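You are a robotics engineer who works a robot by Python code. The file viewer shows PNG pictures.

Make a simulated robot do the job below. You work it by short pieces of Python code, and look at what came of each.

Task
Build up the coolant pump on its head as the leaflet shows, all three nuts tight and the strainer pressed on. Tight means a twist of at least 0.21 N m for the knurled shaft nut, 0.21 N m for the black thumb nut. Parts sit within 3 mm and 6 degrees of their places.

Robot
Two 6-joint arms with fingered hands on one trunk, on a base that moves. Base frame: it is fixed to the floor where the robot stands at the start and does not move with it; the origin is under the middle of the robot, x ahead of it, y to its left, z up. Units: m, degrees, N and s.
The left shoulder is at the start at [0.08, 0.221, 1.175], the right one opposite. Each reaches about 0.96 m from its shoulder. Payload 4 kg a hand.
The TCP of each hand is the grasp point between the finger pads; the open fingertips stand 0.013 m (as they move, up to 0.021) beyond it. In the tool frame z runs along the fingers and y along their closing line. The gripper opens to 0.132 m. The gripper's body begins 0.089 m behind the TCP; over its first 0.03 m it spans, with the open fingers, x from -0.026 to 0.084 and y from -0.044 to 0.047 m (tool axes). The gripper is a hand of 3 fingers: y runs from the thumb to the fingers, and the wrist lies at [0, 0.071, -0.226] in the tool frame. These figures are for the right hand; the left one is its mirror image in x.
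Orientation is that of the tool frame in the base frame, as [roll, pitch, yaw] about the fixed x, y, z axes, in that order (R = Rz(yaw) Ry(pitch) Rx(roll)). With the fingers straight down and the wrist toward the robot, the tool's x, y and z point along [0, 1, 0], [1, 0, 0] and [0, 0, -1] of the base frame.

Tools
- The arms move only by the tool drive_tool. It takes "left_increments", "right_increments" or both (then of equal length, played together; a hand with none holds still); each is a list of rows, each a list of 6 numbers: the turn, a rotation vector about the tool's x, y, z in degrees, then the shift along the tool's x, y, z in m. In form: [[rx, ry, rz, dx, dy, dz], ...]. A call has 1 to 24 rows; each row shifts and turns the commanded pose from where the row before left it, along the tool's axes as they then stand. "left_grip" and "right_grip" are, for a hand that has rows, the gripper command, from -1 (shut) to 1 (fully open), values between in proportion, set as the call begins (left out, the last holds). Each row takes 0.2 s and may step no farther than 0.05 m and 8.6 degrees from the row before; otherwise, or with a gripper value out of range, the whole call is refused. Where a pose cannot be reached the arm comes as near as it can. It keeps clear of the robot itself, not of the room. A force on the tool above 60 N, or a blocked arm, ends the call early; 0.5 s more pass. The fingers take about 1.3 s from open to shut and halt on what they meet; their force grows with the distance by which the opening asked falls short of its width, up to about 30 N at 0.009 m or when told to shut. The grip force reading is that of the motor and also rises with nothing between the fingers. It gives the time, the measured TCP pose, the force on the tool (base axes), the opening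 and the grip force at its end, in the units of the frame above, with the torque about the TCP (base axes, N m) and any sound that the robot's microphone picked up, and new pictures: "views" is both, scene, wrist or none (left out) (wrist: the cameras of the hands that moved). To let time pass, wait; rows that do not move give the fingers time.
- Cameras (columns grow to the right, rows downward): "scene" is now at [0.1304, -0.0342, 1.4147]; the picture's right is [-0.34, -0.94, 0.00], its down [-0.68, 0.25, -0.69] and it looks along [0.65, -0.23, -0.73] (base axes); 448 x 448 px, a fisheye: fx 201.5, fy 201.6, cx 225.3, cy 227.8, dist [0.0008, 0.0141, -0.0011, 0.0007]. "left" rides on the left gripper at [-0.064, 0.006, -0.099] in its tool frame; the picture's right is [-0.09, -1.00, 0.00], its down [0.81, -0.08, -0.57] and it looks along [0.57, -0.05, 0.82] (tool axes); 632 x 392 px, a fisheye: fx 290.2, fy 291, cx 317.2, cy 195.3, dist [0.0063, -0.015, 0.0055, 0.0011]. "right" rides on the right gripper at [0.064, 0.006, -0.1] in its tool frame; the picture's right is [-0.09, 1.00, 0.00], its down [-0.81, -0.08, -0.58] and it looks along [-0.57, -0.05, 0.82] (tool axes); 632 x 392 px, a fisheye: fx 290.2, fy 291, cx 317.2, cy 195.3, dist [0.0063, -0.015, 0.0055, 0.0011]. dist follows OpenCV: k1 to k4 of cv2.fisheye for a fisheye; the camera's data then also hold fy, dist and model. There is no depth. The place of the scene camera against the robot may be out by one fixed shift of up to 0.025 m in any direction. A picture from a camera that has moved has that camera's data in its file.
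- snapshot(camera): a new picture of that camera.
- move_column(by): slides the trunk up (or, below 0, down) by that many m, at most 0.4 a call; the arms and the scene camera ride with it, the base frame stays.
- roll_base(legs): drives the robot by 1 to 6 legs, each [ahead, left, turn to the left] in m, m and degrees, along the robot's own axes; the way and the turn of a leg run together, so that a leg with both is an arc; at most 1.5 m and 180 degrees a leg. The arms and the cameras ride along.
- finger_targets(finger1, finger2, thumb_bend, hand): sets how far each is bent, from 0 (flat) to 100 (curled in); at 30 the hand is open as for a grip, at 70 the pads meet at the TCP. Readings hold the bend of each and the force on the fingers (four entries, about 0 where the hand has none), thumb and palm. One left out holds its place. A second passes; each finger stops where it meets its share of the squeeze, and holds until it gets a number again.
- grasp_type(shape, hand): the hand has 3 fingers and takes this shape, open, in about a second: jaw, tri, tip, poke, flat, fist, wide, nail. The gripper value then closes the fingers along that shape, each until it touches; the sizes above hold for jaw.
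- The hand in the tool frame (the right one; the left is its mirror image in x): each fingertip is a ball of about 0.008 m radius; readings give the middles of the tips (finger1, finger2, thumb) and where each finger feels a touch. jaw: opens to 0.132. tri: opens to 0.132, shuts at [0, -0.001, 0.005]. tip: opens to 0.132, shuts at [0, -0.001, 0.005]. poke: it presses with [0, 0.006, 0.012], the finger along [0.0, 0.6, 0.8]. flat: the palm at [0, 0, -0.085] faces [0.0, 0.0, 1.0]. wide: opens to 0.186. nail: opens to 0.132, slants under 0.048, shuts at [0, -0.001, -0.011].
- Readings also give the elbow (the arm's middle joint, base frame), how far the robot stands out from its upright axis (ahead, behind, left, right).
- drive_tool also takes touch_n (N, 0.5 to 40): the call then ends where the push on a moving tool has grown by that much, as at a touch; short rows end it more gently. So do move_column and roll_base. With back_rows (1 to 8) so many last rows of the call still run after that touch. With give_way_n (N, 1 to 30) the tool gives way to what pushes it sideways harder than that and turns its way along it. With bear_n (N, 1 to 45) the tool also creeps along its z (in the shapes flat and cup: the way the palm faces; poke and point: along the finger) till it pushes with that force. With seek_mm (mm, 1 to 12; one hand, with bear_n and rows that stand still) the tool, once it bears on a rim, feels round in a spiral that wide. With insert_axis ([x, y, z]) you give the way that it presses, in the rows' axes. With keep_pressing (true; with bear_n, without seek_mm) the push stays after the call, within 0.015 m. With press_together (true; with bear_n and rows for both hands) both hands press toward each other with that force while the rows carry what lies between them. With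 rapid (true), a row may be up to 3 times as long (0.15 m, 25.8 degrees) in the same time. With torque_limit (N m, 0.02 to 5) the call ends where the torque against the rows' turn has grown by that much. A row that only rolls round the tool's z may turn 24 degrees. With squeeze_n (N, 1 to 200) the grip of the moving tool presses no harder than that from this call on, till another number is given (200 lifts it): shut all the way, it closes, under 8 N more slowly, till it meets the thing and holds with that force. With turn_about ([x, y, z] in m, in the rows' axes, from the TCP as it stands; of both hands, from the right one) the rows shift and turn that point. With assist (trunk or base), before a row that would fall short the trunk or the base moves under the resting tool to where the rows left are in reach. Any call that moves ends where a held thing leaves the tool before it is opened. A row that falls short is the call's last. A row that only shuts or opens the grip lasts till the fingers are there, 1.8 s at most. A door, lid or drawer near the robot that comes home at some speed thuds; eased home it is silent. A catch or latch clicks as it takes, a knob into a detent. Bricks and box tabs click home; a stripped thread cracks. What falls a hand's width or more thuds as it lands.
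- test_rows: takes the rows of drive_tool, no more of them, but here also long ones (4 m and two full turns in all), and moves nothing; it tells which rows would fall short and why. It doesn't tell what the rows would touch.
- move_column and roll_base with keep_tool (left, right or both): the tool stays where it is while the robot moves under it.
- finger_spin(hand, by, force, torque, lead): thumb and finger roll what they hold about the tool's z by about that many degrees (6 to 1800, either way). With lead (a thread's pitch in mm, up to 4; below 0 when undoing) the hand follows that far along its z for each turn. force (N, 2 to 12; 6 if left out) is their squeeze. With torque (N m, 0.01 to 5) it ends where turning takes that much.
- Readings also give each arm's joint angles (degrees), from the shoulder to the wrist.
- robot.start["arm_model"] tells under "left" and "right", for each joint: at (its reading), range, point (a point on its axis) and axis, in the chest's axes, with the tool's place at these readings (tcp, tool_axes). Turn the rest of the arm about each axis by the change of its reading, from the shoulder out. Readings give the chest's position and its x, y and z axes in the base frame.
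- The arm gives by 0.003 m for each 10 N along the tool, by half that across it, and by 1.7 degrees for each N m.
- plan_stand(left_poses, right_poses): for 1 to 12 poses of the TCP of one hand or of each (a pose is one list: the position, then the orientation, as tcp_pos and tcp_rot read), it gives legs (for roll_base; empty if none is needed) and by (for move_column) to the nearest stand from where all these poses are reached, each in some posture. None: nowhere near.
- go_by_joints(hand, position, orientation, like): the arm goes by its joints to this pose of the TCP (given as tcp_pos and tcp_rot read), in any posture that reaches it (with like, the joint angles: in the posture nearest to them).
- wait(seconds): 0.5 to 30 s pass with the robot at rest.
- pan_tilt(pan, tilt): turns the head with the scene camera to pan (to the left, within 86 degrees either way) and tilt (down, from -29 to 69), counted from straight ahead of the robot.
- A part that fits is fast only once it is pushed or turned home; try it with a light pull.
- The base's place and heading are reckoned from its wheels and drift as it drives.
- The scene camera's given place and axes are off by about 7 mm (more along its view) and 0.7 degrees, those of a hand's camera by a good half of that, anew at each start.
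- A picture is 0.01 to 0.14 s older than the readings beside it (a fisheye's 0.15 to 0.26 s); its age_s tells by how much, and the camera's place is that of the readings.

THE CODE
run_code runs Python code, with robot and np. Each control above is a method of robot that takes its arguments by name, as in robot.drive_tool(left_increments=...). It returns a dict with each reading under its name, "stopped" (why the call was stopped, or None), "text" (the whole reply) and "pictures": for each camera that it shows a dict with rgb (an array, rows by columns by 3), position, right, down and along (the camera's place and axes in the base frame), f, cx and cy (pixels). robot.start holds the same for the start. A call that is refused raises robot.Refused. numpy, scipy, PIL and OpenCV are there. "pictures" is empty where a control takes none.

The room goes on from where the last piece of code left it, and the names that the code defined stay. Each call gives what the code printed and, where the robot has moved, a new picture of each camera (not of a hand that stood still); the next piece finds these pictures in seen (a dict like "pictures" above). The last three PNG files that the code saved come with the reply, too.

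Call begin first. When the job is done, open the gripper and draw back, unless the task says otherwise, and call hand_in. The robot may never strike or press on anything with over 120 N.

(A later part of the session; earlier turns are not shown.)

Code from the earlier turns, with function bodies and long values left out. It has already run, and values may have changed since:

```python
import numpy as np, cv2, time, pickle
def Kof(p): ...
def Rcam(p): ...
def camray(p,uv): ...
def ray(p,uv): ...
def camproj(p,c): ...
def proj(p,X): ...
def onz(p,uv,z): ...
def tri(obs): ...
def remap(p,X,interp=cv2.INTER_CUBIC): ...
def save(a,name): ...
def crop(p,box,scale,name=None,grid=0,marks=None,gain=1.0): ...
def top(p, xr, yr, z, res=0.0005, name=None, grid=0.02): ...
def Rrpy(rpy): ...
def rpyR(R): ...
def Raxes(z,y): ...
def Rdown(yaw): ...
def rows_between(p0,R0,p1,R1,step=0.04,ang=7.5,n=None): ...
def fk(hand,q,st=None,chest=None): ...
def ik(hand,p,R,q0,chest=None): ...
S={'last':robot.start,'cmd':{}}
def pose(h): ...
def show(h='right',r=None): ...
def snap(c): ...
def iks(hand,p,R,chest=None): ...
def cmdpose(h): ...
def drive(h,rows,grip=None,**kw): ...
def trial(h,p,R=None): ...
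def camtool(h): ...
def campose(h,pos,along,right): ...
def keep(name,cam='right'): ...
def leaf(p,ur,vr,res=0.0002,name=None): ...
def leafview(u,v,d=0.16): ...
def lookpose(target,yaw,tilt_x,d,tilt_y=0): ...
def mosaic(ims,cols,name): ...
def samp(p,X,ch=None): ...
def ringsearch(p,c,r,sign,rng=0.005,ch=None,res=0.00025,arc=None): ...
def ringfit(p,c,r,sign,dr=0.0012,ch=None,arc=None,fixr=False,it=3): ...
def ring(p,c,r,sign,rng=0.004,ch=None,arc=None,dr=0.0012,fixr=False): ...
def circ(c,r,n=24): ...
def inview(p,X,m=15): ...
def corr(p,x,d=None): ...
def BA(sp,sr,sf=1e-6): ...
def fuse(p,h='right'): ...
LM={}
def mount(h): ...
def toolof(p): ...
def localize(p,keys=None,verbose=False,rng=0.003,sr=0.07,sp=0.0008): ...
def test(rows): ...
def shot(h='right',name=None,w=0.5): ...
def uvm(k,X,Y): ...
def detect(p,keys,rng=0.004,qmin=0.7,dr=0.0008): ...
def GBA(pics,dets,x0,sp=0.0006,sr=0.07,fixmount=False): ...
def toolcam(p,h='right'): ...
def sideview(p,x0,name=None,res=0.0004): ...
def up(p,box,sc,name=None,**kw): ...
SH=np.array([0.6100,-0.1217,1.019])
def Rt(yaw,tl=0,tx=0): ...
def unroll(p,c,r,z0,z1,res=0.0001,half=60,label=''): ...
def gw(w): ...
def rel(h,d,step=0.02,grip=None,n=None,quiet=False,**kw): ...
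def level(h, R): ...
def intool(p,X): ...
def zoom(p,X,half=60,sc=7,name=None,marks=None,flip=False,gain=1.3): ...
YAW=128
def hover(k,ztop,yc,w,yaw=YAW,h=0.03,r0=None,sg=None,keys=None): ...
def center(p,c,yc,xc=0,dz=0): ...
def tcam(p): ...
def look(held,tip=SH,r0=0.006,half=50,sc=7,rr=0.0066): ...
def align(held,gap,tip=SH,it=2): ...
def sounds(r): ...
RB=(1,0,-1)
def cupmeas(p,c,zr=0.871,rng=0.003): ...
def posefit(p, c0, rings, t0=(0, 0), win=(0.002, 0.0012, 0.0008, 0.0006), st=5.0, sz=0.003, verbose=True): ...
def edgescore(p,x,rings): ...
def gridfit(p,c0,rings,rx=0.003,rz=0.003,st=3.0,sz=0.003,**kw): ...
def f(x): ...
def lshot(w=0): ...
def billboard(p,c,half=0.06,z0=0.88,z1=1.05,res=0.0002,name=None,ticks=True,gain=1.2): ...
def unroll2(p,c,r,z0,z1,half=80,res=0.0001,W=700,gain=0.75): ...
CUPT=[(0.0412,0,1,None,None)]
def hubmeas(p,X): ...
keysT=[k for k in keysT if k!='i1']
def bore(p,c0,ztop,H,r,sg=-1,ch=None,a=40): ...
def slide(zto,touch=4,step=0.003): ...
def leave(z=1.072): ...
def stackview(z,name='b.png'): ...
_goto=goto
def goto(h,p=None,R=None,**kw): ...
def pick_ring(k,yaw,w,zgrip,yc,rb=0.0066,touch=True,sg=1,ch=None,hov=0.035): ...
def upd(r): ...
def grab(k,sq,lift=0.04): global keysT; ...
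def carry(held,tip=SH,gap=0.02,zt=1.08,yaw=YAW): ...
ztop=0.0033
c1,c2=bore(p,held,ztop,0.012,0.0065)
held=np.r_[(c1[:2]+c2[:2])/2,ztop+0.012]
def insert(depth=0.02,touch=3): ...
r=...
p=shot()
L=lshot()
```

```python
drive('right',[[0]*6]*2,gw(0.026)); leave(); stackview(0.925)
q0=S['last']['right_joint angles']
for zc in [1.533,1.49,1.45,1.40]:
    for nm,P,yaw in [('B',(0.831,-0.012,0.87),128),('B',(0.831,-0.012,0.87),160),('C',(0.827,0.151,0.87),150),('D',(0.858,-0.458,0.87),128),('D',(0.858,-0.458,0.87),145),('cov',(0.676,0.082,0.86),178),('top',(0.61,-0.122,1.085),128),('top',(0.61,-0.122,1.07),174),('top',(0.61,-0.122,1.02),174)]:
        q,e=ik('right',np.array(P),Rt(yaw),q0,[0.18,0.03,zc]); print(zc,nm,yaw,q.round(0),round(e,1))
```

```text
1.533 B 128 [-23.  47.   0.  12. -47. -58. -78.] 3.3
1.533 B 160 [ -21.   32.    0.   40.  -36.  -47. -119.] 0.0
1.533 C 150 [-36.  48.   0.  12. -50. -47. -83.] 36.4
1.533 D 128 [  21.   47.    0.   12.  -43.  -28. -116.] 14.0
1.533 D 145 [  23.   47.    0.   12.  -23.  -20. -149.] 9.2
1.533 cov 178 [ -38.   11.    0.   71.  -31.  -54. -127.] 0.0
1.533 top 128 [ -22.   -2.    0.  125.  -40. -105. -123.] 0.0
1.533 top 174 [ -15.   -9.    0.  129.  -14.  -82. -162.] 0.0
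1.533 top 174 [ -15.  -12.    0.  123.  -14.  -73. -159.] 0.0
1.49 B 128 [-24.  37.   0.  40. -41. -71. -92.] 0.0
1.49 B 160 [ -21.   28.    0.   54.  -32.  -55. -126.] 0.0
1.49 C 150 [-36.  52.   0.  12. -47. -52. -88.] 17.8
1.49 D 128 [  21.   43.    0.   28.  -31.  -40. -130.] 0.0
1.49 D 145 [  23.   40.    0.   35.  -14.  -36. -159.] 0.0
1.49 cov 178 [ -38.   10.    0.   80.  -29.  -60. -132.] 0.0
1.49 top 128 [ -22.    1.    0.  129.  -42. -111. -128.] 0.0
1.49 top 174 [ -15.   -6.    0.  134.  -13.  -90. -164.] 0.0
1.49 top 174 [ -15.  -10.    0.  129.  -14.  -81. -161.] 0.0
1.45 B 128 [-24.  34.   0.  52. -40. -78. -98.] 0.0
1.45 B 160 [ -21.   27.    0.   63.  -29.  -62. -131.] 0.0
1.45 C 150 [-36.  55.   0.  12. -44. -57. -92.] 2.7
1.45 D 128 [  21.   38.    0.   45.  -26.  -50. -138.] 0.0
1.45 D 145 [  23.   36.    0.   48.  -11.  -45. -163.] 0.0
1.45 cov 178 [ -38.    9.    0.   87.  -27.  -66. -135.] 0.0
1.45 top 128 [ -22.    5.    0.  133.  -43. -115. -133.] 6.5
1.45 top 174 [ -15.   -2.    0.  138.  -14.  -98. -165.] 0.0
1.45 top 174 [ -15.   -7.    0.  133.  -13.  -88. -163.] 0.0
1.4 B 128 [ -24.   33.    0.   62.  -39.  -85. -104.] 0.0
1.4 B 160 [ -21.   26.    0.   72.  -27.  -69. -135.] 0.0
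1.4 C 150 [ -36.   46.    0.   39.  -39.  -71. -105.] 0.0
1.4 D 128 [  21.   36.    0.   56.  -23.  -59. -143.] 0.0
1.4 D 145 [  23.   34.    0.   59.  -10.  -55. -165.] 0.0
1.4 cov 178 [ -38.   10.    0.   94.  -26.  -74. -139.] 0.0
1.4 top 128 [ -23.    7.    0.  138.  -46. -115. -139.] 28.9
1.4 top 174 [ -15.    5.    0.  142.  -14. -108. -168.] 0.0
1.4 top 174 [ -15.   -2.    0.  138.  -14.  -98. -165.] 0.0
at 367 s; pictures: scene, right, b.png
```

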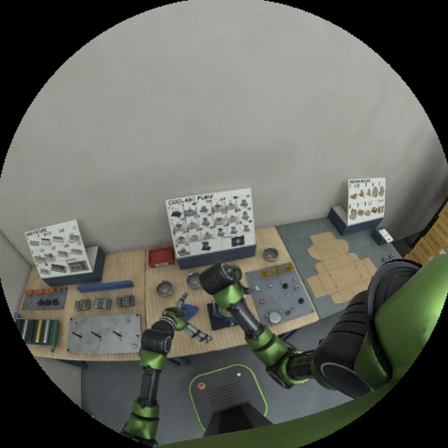

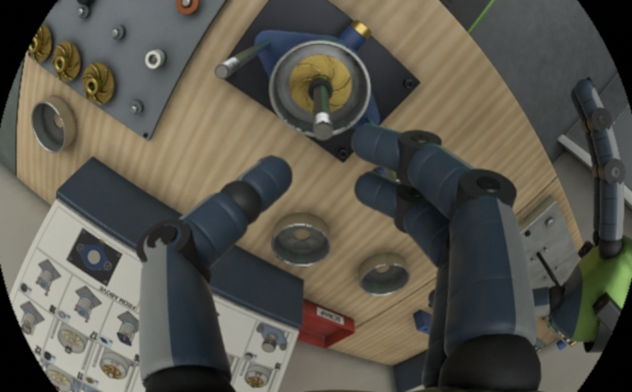

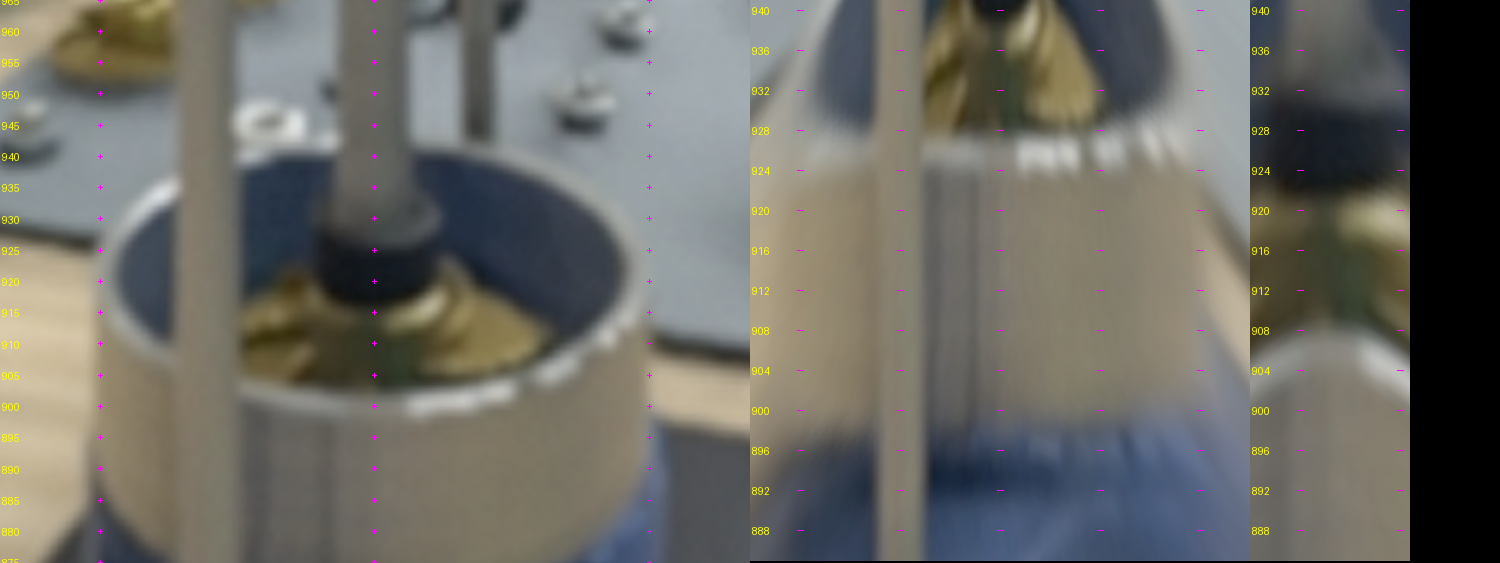

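```python
r=upd(robot.move_column(by=-0.05,keep_tool='both')); print(r['stopped'],r['chest position']); show(); show('left')
CUPW=[(0.0412,0,1,None,None)]
def pick_cup(X,yaw=YAW,depth=0.003):
    R=Rt(yaw); X=np.array([X[0],X[1],0.871])
    goto('right',X+[0,0,0.06],R,step=0.03,grip=gw(0.112),quiet=True)
    upd(robot.wait(seconds=0.5)); level('right',R)
    p=localize(shot(),keysT,rng=0.002); c,rr,q=ring(p,X,0.0412,1,0.007); x,M=gridfit(p,c,CUPW,rx=0.002,rz=0.001,st=0.2,sz=0.0003); P,_=toolof(p)
    center(p,x[:3],0.0005,dz=0.895-P[2])
    for zz in (0.881,0.871-depth):
        p=shot(); x,M=gridfit(p,[x[0],x[1],0.871],CUPW,rx=0.0025,rz=0.001,st=0.2,sz=0.0003); P,_=toolof(p); print('  tool',(intool(p,x[:3])*1000).round(2))
        center(p,x[:3],0.0005,dz=zz-P[2])
    p=shot(); xt,M=gridfit(tcam(p),[0,0.0005,-depth],CUPT); show()
    zoom(tcam(p),[0,0,0.005],135,3.5,'a.png',marks=M); return xt
goto('right',[0.72,-0.33,1.065],Rt(YAW),step=0.035,grip=gw(0.112))
xt=pick_cup([0.858,-0.458])
```

```text
None [0.1802, 0.0296, 1.4843]
r t 368.3 pos [0.6106, -0.1237, 1.0718] rot [179.8, -0.1, -142.0] F [0.4, -0.1, 0.7] T [-0.02, 0.01, 0.03] w 0.0259 gf 0.0 ff [0.0, 0.1, 0.1] q [-21.3, 0.6, 0.0, 129.0, -40.9, -110.6, -128.0] stop None
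l t 368.3 pos [0.5757, 0.0133, 1.0248] rot [-175.0, -43.6, -83.7] F [0.0, 0.4, 0.3] T [0.03, 0.02, -0.01] w 0.1835 gf 0.1 ff [0.1, 0.1, 0.1] q [-24.9, -22.1, 0.0, 128.5, 4.3, -47.4, -131.5] stop None
r t 370.2 pos [0.718, -0.3305, 1.0651] rot [179.7, 0.0, -141.7] F [0.2, -1.1, 1.0] T [0.01, 0.01, -0.03] w 0.1131 gf 0.1 ff [0.0, 0.0, 0.0] q [11.8, 12.9, 0.0, 112.0, -24.5, -92.4, -147.9] stop None
fit [ 853.26 -460.66  870.91] tilt [-0.98  1.37] n [87] med px 0.16
fit [ 854.35 -459.81  869.43] tilt [0.09 0.4 ] n [85] med px 0.16
  tool [-0.04  0.59 24.8 ]
fit [ 854.17 -460.57  868.99] tilt [0.1  0.09] n [80] med px 0.17
  tool [-0.64  0.29 11.6 ]
fit [-0.22  0.11 -1.51] tilt [-0.52 -0.17] n [80] med px 0.14
r t 378.8 pos [0.8532, -0.4611, 0.8678] rot [-179.8, -0.1, -142.2] F [0.4, 0.0, -0.4] T [0.01, -0.05, 0.0] w 0.1131 gf 0.1 ff [0.0, 0.0, 0.0] q [21.5, 39.0, 0.0, 36.5, -29.1, -43.3, -133.2] stop None
at 379 s; pictures: scene, right, a.png
```

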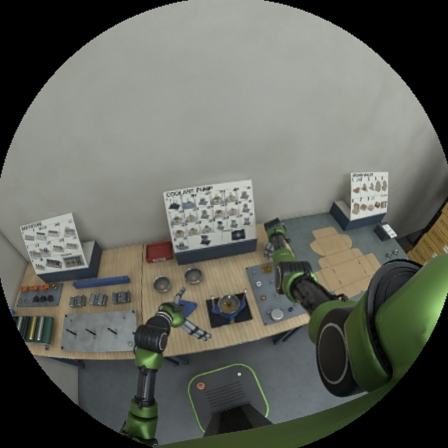

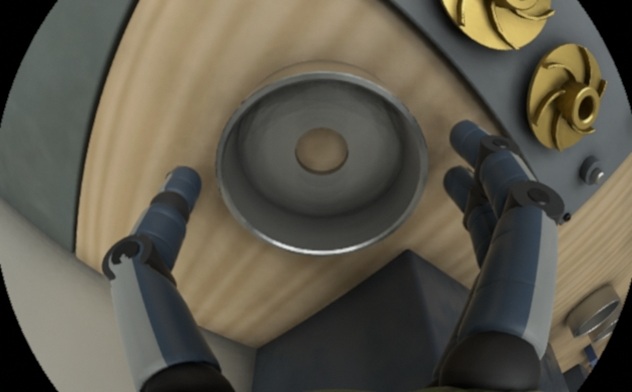

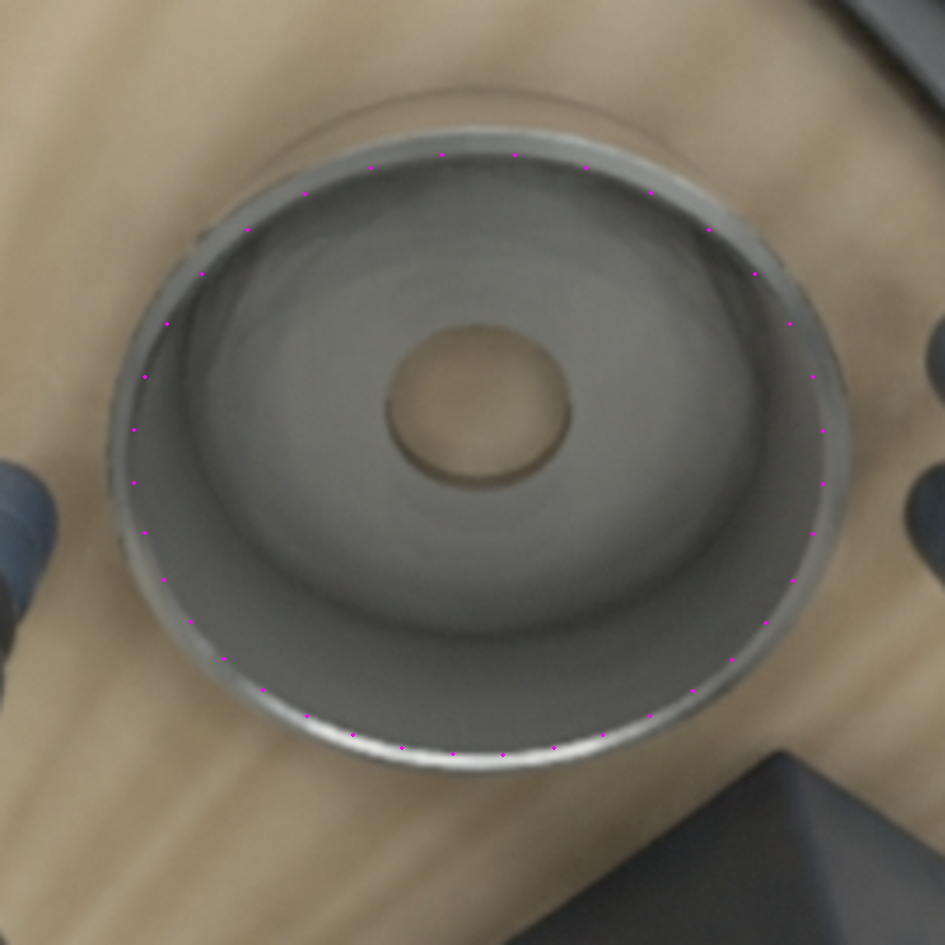

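```python
YAW=132
grab('cupD',20,0.05)
p=shot(); x,M=gridfit(tcam(p),xt[:3],CUPT); held=x[:3].copy()
goto('right',[0.76,-0.36,1.0],Rt(YAW),step=0.02)
def place_cup(held,zrim):
    carry(held,gap=0.06,zt=1.082,yaw=YAW)
    p=shot(); x,M=gridfit(tcam(p),held,CUPT,rx=0.0015,rz=0.001); held=x[:3].copy()
    align(held,0.040)
    r=slide(zrim+0.012+held[2],step=0.004)
    for _ in range(2):
        p=localize(shot(),keysT,rng=0.002); P,R=toolof(p)
        x,M=posefit(tcam(p),held,[(0.0412,0,1,None,np.r_[-164:165:4])],win=(0.001,0.0006)); held=x[:3].copy(); e=SH-(P+R@held); print('e',(e*1000).round(2))
        rel('right',[e[0],e[1],-0.002],quiet=True)
    p=localize(shot(),keysT,rng=0.002); L=lshot(); P,R=toolof(p); print('final',((P+R@held-SH)*1000).round(2),rpyR(R))
    mosaic([billboard(L,SH,z0=zrim-0.065,z1=zrim+0.035,res=0.00016),zoom(tcam(p),[0,0,0.03],45,7)],2,'a.png'); return held
held=place_cup(held,0.953)
```

```text
r t 380.7 pos [0.8531, -0.4613, 0.8676] rot [-179.8, -0.1, -142.3] F [0.8, -0.2, -0.6] T [0.06, 0.03, -0.02] w 0.0802 gf 20.3 ff [8.4, 9.1, 0.0] q [21.5, 39.1, 0.0, 36.4, -29.1, -43.3, -133.2] stop None
[8.4, 9.1, 0.0, 0.0, 17.8, 0.1] [[0.0099, 0.0416, 0.0053], [-0.0105, 0.0426, 0.0049], [-0.0011, -0.0439, 0.0043]]
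r t 384.4 pos [0.8542, -0.4602, 0.9176] rot [-179.8, -0.1, -142.2] F [-0.1, -0.4, -4.2] T [0.01, -0.03, -0.02] w 0.0802 gf 20.1 ff [9.7, 10.0, 0.0] q [21.4, 35.2, 0.0, 52.0, -24.5, -53.8, -140.1] stop None
fit [-0.68  0.4  -1.18] tilt [-0.13 -0.62] n [87] med px 0.18
r t 387.1 pos [0.758, -0.3617, 1.0019] rot [-179.9, 0.2, -137.8] F [0.1, -0.3, -3.6] T [-0.02, 0.02, 0.04] w 0.08 gf 19.8 ff [9.8, 10.0, 0.0] q [15.0, 14.9, 0.0, 97.7, -21.0, -78.1, -148.8] stop None
r t 393.7 pos [0.6088, -0.121, 1.0776] rot [179.7, 0.2, -137.9] F [-0.5, 0.0, -4.2] T [-0.01, -0.01, -0.03] w 0.08 gf 19.8 ff [9.8, 9.9, 0.1] q [-21.6, 0.3, 0.0, 130.3, -39.5, -109.3, -130.8] stop None
fit [-1.29  0.38 -0.48] tilt [ 0.06 -0.72] n [85] med px 0.26
err [  0.71  -1.61 -18.1 ]
err [ 0.14  0.32 -0.02]
r t 401.9 pos [0.6105, -0.1218, 0.9663] rot [179.7, 0.3, -137.9] F [0.2, -0.3, -3.4] T [0.01, 0.0, 0.02] w 0.08 gf 19.8 ff [9.8, 10.1, 0.0] q [-21.2, -7.0, 0.0, 117.6, -36.8, -93.3, -118.4] stop None
fit [-1.34  0.28 -0.46] tilt [-0.08 -0.88] n [73] med px 0.2
e [-0.61 -0.29 52.65]
fit [-1.41  0.47 -0.37] tilt [ 0.43 -1.04] n [73] med px 0.22
e [-0.06  0.56 55.74]
final [ -0.31   0.41 -57.56] [ 179.6703    0.1569 -137.9342]
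at 404 s; pictures: scene, right, a.png
```

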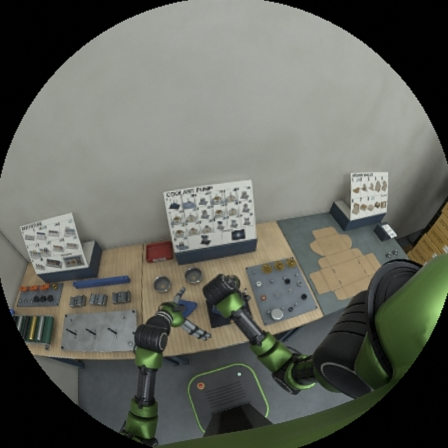

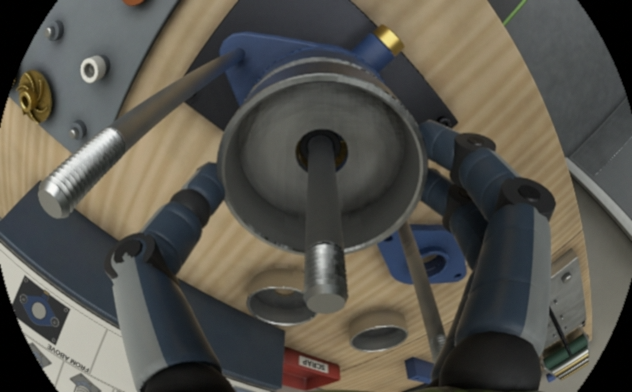

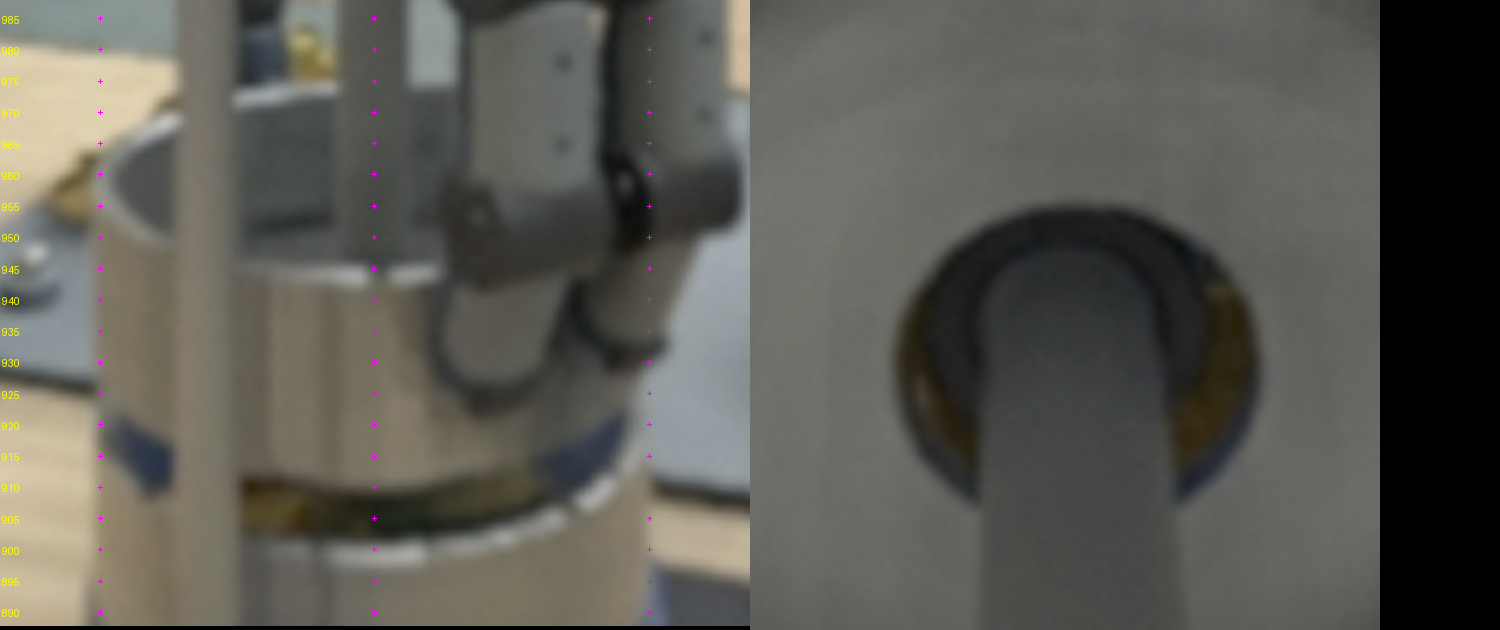

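```python
def seat_cup(held,zrim):
    r=rel('right',[0.0001,-0.0002,-0.014],step=0.001,touch_n=6)
    p=localize(shot(),keysT,rng=0.002); P,R=toolof(p)
    x,M=posefit(tcam(p),held,[(0.0412,0,1,None,np.r_[-164:165:4])],win=(0.001,0.0006)); print('rim',P+R@x[:3],S['last'].get('right_mean force'))
    L=lshot(); mosaic([billboard(L,SH,z0=zrim-0.065,z1=zrim+0.035,res=0.00016),unroll2(L,SH,0.044,zrim-0.046,zrim+0.016)],2,'a.png')
seat_cup(held,0.953)
```

```text
r t 408.0 pos [0.6091, -0.1226, 0.9517] rot [179.8, 0.2, -137.9] F [1.0, 0.5, -1.7] T [-0.09, -0.06, 0.03] w 0.0795 gf 19.7 ff [10.5, 11.0, 0.1] q [-21.3, -7.8, 0.0, 115.8, -36.8, -91.3, -116.9] stop stopped in row 15 (right hand): the force on the tool changed by as much as was asked; the commanded pose now lies on the row's line, as far along as the tool got
fit [-1.33  0.03 -0.8 ] tilt [-0.1 -0.7] n [71] med px 0.2
rim [ 0.6095 -0.1219  0.9523] [0.33, -0.32, -1.02]
at 409 s; pictures: scene, right, a.png
```

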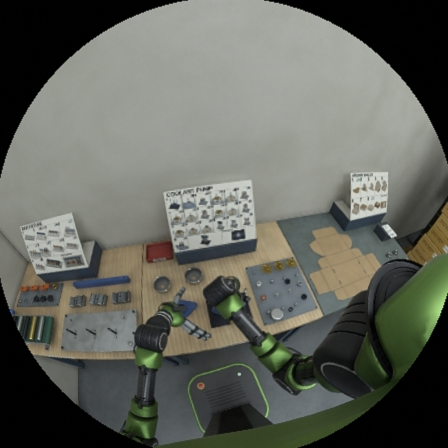

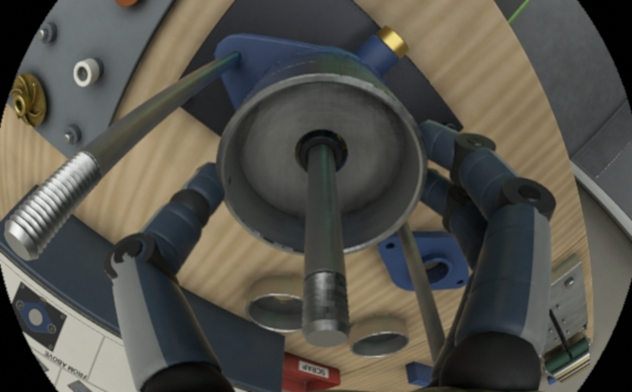

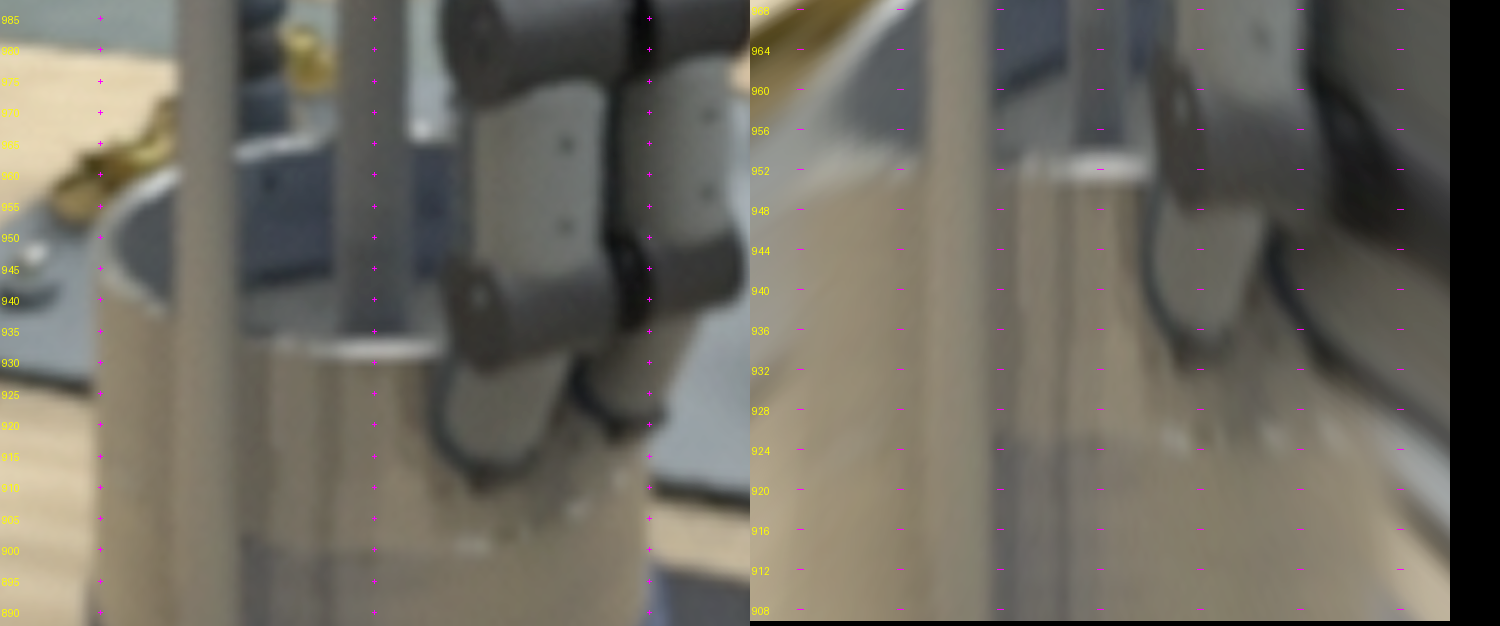

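```python
drive('right',[[0]*6]*2,gw(0.098)); leave(); stackview(0.952)
p,c=pick_ring('i2',128,0.069,0.8645,0.0005,rb=0.0065,touch=False)
```

```text
ring [ 0.7489 -0.3778  0.8704] 0.00651 0.78 tool [-1.11  3.41 34.23]
ring [ 0.7491 -0.3778  0.8704] 0.00649 0.74 tool [-0.4   0.82 10.55]
tool [-0.51  0.63  2.72]
r t 425.1 pos [0.7493, -0.3775, 0.8651] rot [-179.8, -0.1, -142.1] F [-0.7, 0.5, -0.2] T [0.03, -0.03, -0.01] w 0.0687 gf 0.1 ff [0.0, 0.1, 0.1] q [16.6, 12.9, 0.0, 77.5, -26.4, -58.9, -136.6] stop None
at [ 0.7492 -0.3775  0.8646] tool [ 0.31 -0.24 -5.77] None
at 426 s; pictures: scene, right, b.png, a.png
```

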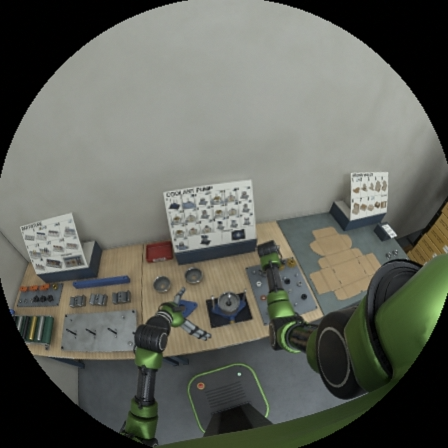

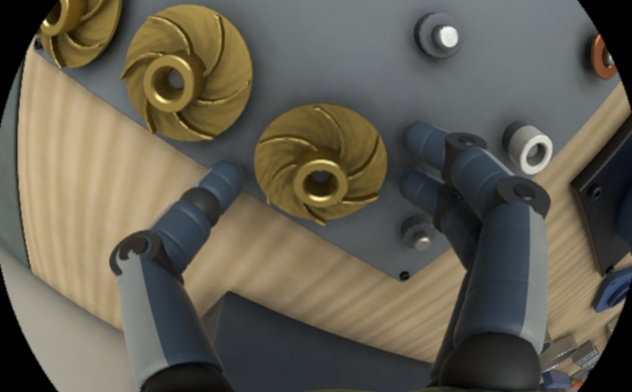

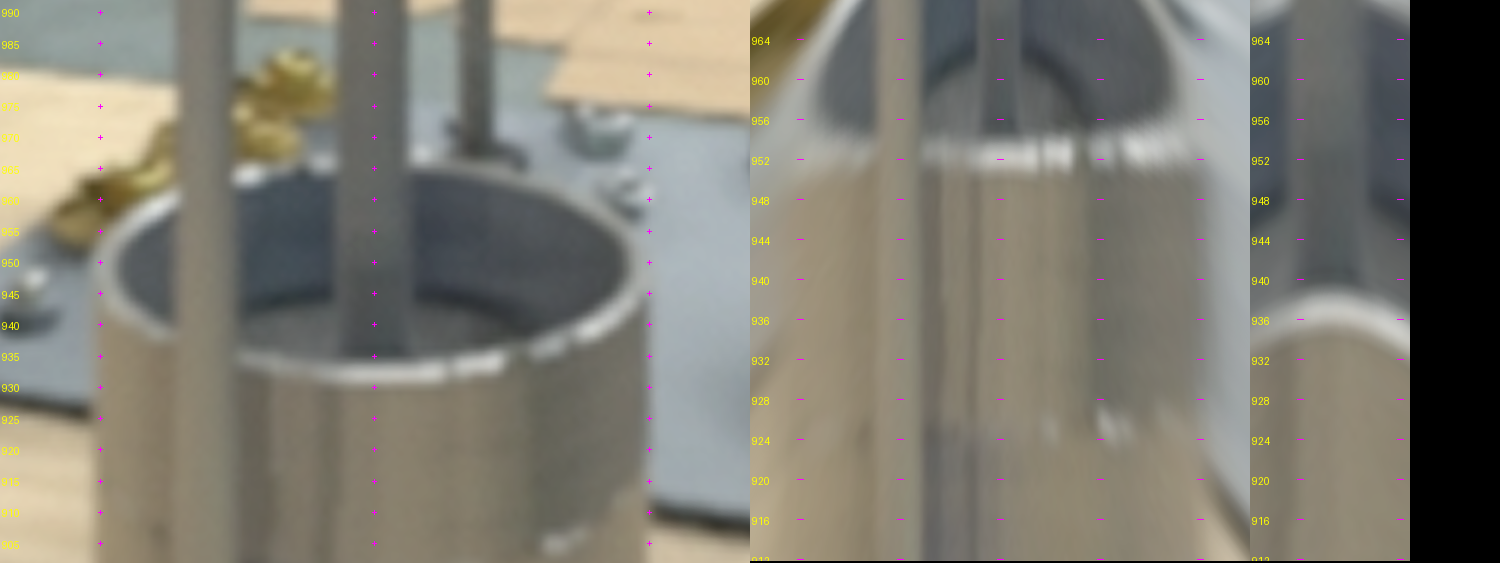

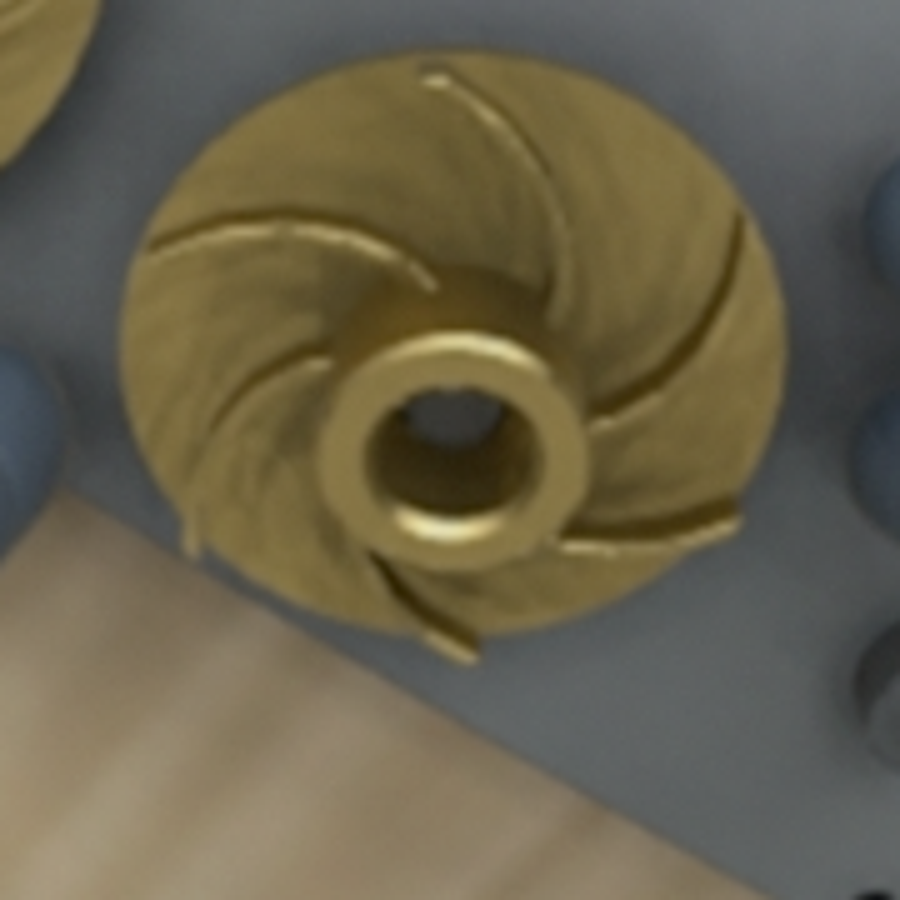

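```python
def to_shaft_imp(k):
    grab(k,12)
    ztop=S['zgrip']-0.8705; held=np.array([-0.001,0.0012,ztop+0.016])
    carry(held,yaw=YAW,zt=1.075)
    p=shot(); c,rr,q=ring(tcam(p),[0,0.001,ztop],0.0065,1,0.003); print('top',c*1000,rr,q)
    c1,c2=bore(p,c-[0.0005,0,0],ztop,0.016,0.0065,-1,None,a=32)
    held=np.r_[(c1[:2]+c2[:2])/2,ztop+0.016]
    align(held,0.003,it=2)
    look(held); return held
held=to_shaft_imp('i2')
```

```text
r t 427.2 pos [0.7494, -0.3778, 0.8647] rot [-179.9, -0.1, -142.1] F [0.9, -0.9, -0.3] T [0.02, -0.01, 0.06] w 0.05 gf 11.7 ff [5.1, 5.7, 0.0] q [16.6, 12.9, 0.0, 77.4, -26.4, -58.8, -136.6] stop None
[5.1, 5.7, 0.0, 0.0, 11.7, 0.1] [[0.0098, 0.0271, 0.0048], [-0.01, 0.0275, 0.0042], [-0.0006, -0.0285, 0.004]]
r t 430.3 pos [0.7487, -0.3765, 0.9048] rot [-179.9, -0.1, -142.1] F [-0.5, 0.2, -0.4] T [0.0, 0.01, 0.0] w 0.0504 gf 11.9 ff [5.8, 6.1, 0.0] q [16.5, 12.5, 0.0, 84.6, -24.9, -64.9, -139.9] stop None
r t 438.7 pos [0.6105, -0.124, 1.0496] rot [-179.8, 0.2, -138.2] F [-0.1, 1.1, 0.4] T [0.01, 0.01, -0.01] w 0.0503 gf 11.6 ff [5.3, 6.4, 0.0] q [-21.2, -2.4, 0.0, 127.5, -38.7, -104.9, -127.3] stop None
top [-0.1121  1.4174 -5.8941] 0.006679019993768747 0.7777777777777778
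bore [-0.95  1.61 -5.89] 1.0 [-1.82  1.22 10.11] 1.0
err [  0.57   0.25 -16.59]
err [-0.77 -0.16  0.37]
loc 3 shift [-0.26 -0.17  0.02] [-0.02  0.01  0.  ] med 0.10379634088380385
bore-tip [-0.2   0.21  2.72] rpy [-179.77    0.09 -138.33]
at 442 s; pictures: scene, right, a.png
```

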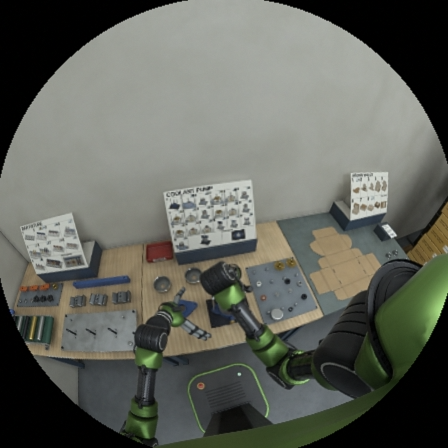

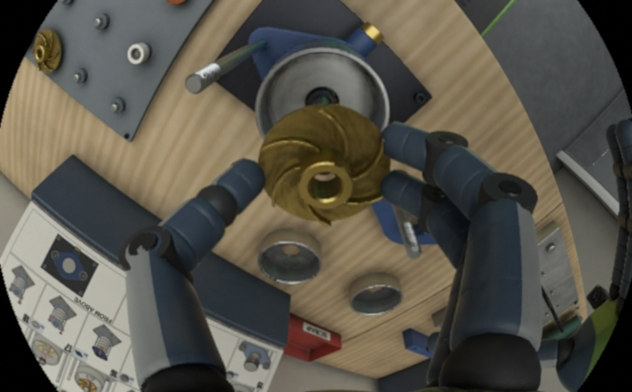

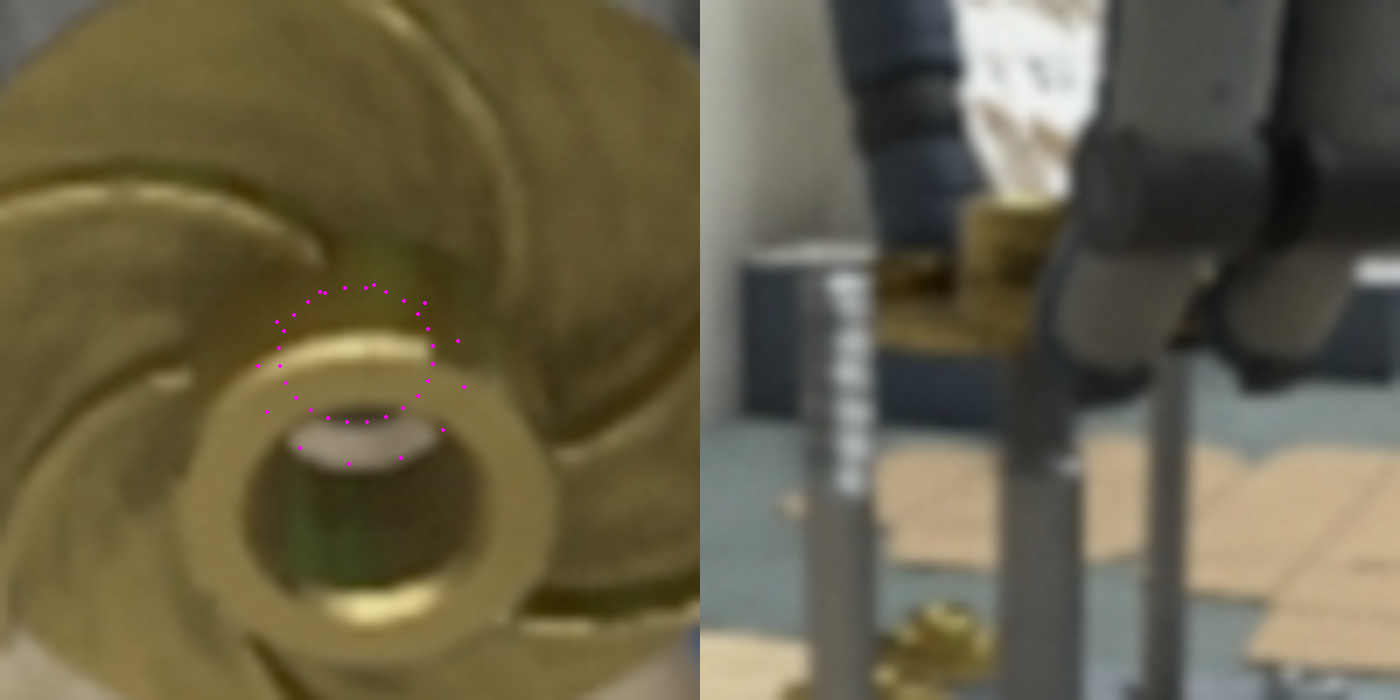

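```python
def finish_imp(zrim):
    r=insert(0.02)
    if r['stopped']: return False
    r=slide(zrim+0.017)
    if r['stopped']: return False
    drive('right',[[0]*6]*2,gw(0.066)); p=shot(); zoom(p,[SH[0],SH[1],zrim-0.005],110,3,'a.png')
    leave(); stackview(zrim); return True
print(finish_imp(0.9523))
```

```text
r t 446.7 pos [0.6096, -0.1231, 1.0138] rot [-179.8, 0.1, -138.3] F [0.4, 0.2, -0.7] T [0.01, 0.0, -0.04] w 0.05 gf 12.4 ff [5.2, 6.2, 0.0] q [-21.5, -4.7, 0.0, 123.5, -38.0, -100.0, -123.0] stop None
r t 450.3 pos [0.6098, -0.1227, 0.9686] rot [-179.8, 0.1, -138.3] F [-0.5, 0.6, 0.1] T [0.03, -0.01, 0.02] w 0.05 gf 11.7 ff [5.1, 6.2, 0.0] q [-21.5, -7.1, 0.0, 117.9, -37.4, -93.7, -118.1] stop None
True
at 455 s; pictures: scene, right, a.png, b.png
```

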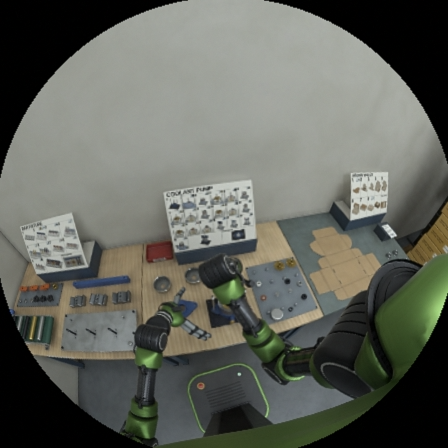

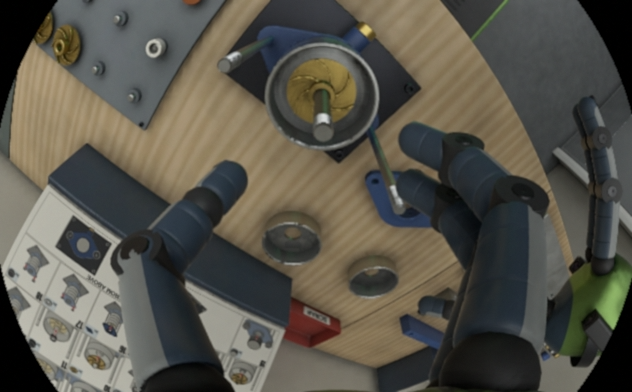

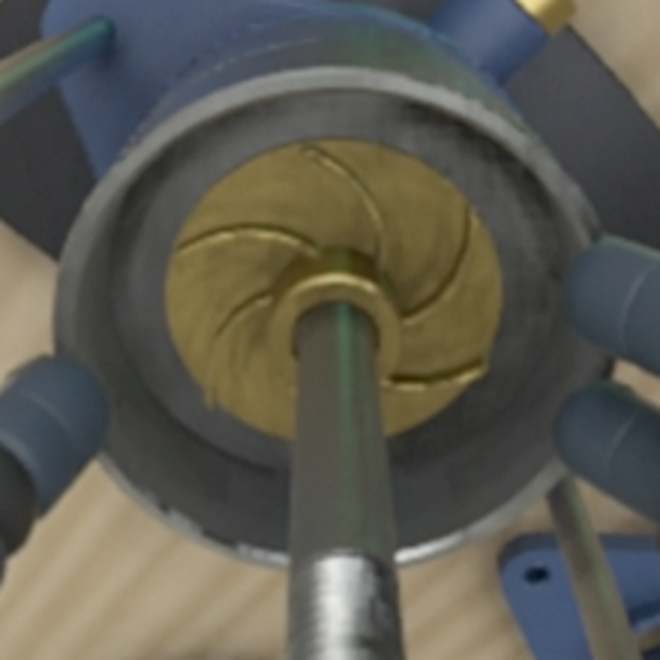

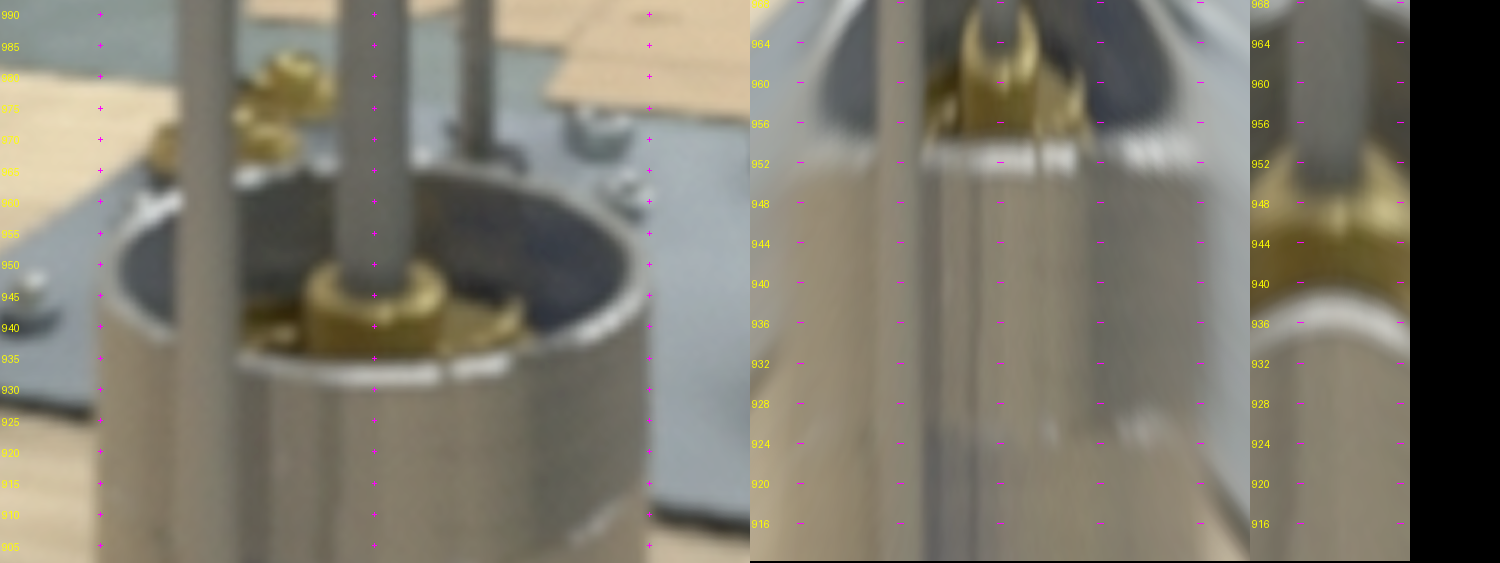

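```python
p,c=pick_ring('bush',128,0.028,0.8695,0.0018,rb=0.0063,touch=False)
```

```text
ring [ 0.6812 -0.3009  0.8668] 0.00632 1.0 tool [ 0.7   1.48 34.39]
ring [ 0.6812 -0.301   0.8668] 0.00634 1.0 tool [-0.06  2.09 19.29]
tool [-0.47  1.24 11.5 ]
r t 465.4 pos [0.6804, -0.3025, 0.8711] rot [-179.9, 0.1, -142.0] F [-0.4, -0.1, 0.3] T [-0.01, 0.02, -0.04] w 0.028 gf 0.1 ff [0.0, 0.0, 0.0] q [8.7, -0.1, 0.0, 94.3, -29.0, -65.9, -131.0] stop None
at [ 0.6813 -0.3027  0.8692] tool [-0.97  1.42  2.38] None
at 466 s; pictures: scene, right, a.png
```

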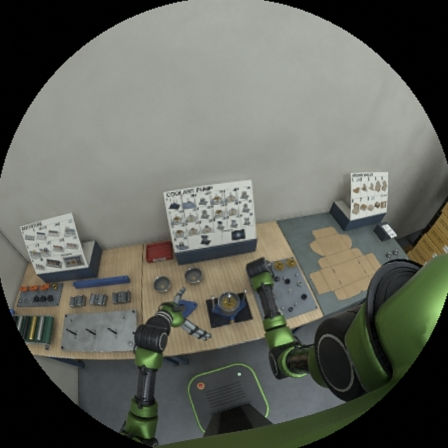

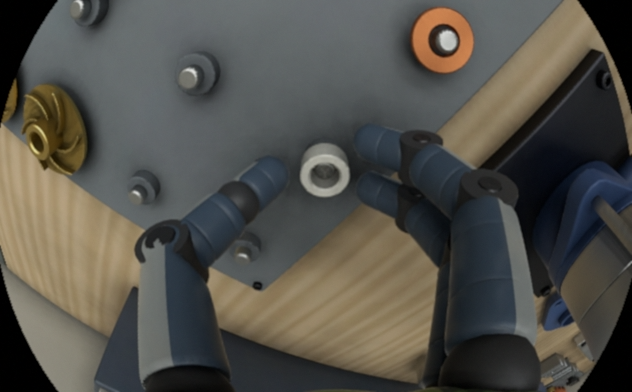

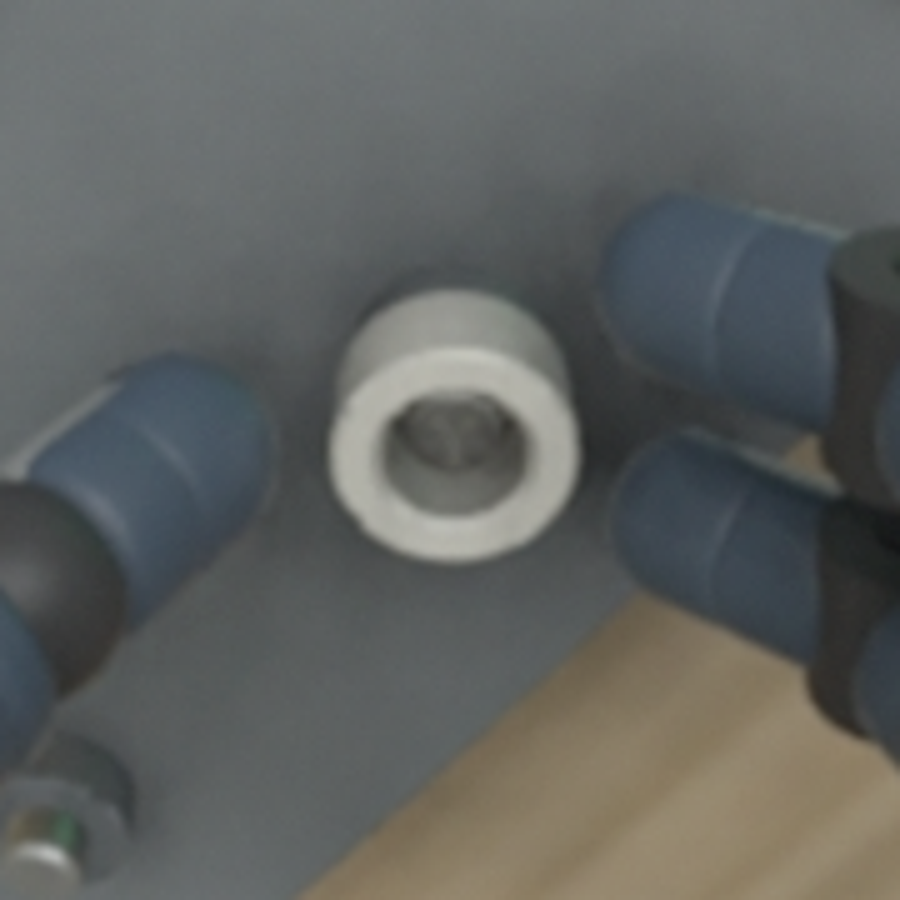

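```python
grab('bush',10)
ztop=S['zgrip']-0.867; held=np.array([-0.001,0.002,ztop+0.0115])
p=shot(); c,rr,q=ring(tcam(p),[-0.001,0.002,ztop],0.0063,1,0.003); print('top',c*1000,rr,q)
carry(held,yaw=YAW,zt=1.075)
p=shot(); c,rr,q=ring(tcam(p),[-0.001,0.002,ztop],0.0063,1,0.003); print('top',c*1000,rr,q)
c1,c2=bore(p,c,ztop,0.0115,0.0064,-1,RB)
held=np.r_[c[:2]-[0.0003,0],ztop+0.0115]
align(held,0.003,it=2)
p,L,B=look(held)
```

```text
r t 467.5 pos [0.6814, -0.3022, 0.8702] rot [-179.9, 0.0, -142.0] F [-0.5, 0.5, -0.1] T [-0.04, 0.02, -0.02] w 0.0123 gf 6.4 ff [3.0, 4.1, 0.1] q [8.7, -0.1, 0.0, 94.3, -29.1, -65.9, -131.0] stop None
[3.0, 4.1, 0.1, 0.0, 6.7, 0.0] [[0.0081, 0.0082, 0.0053], [-0.008, 0.0094, 0.0055], [0.0011, -0.0078, 0.0041]]
r t 470.6 pos [0.6815, -0.3039, 0.9093] rot [-179.9, 0.1, -142.0] F [0.8, 0.0, 0.7] T [0.02, 0.0, 0.0] w 0.0122 gf 7.1 ff [3.1, 4.5, 0.0] q [9.0, -0.1, 0.0, 100.6, -27.8, -71.3, -134.4] stop None
top [-0.9114  2.7626  2.1848] 0.0062755354277842105 0.9861111111111112
r t 478.6 pos [0.611, -0.1237, 1.0541] rot [-179.8, -0.2, -138.3] F [0.6, 0.5, -0.1] T [0.01, 0.01, 0.01] w 0.012 gf 8.4 ff [3.2, 4.9, 0.0] q [-21.2, -1.7, 0.0, 127.8, -39.1, -105.8, -128.2] stop None
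top [-0.8173  2.1223  2.1848] 0.006405382692747652 0.9722222222222222
bore [-1.42  1.99  2.18] 0.9523809523809523 [-1.76  2.06 13.68] 1.0
err [  0.05   1.02 -17.95]
err [ 0.79 -0.92 -0.51]
loc 1 shift [-0.4  -0.19 -0.01] [-0.01  0.01 -0.01] med 0.016601389485202844
bore-tip [-0.71  0.87  3.57] rpy [-179.86   -0.23 -138.23]
at 482 s; pictures: scene, right, a.png
```

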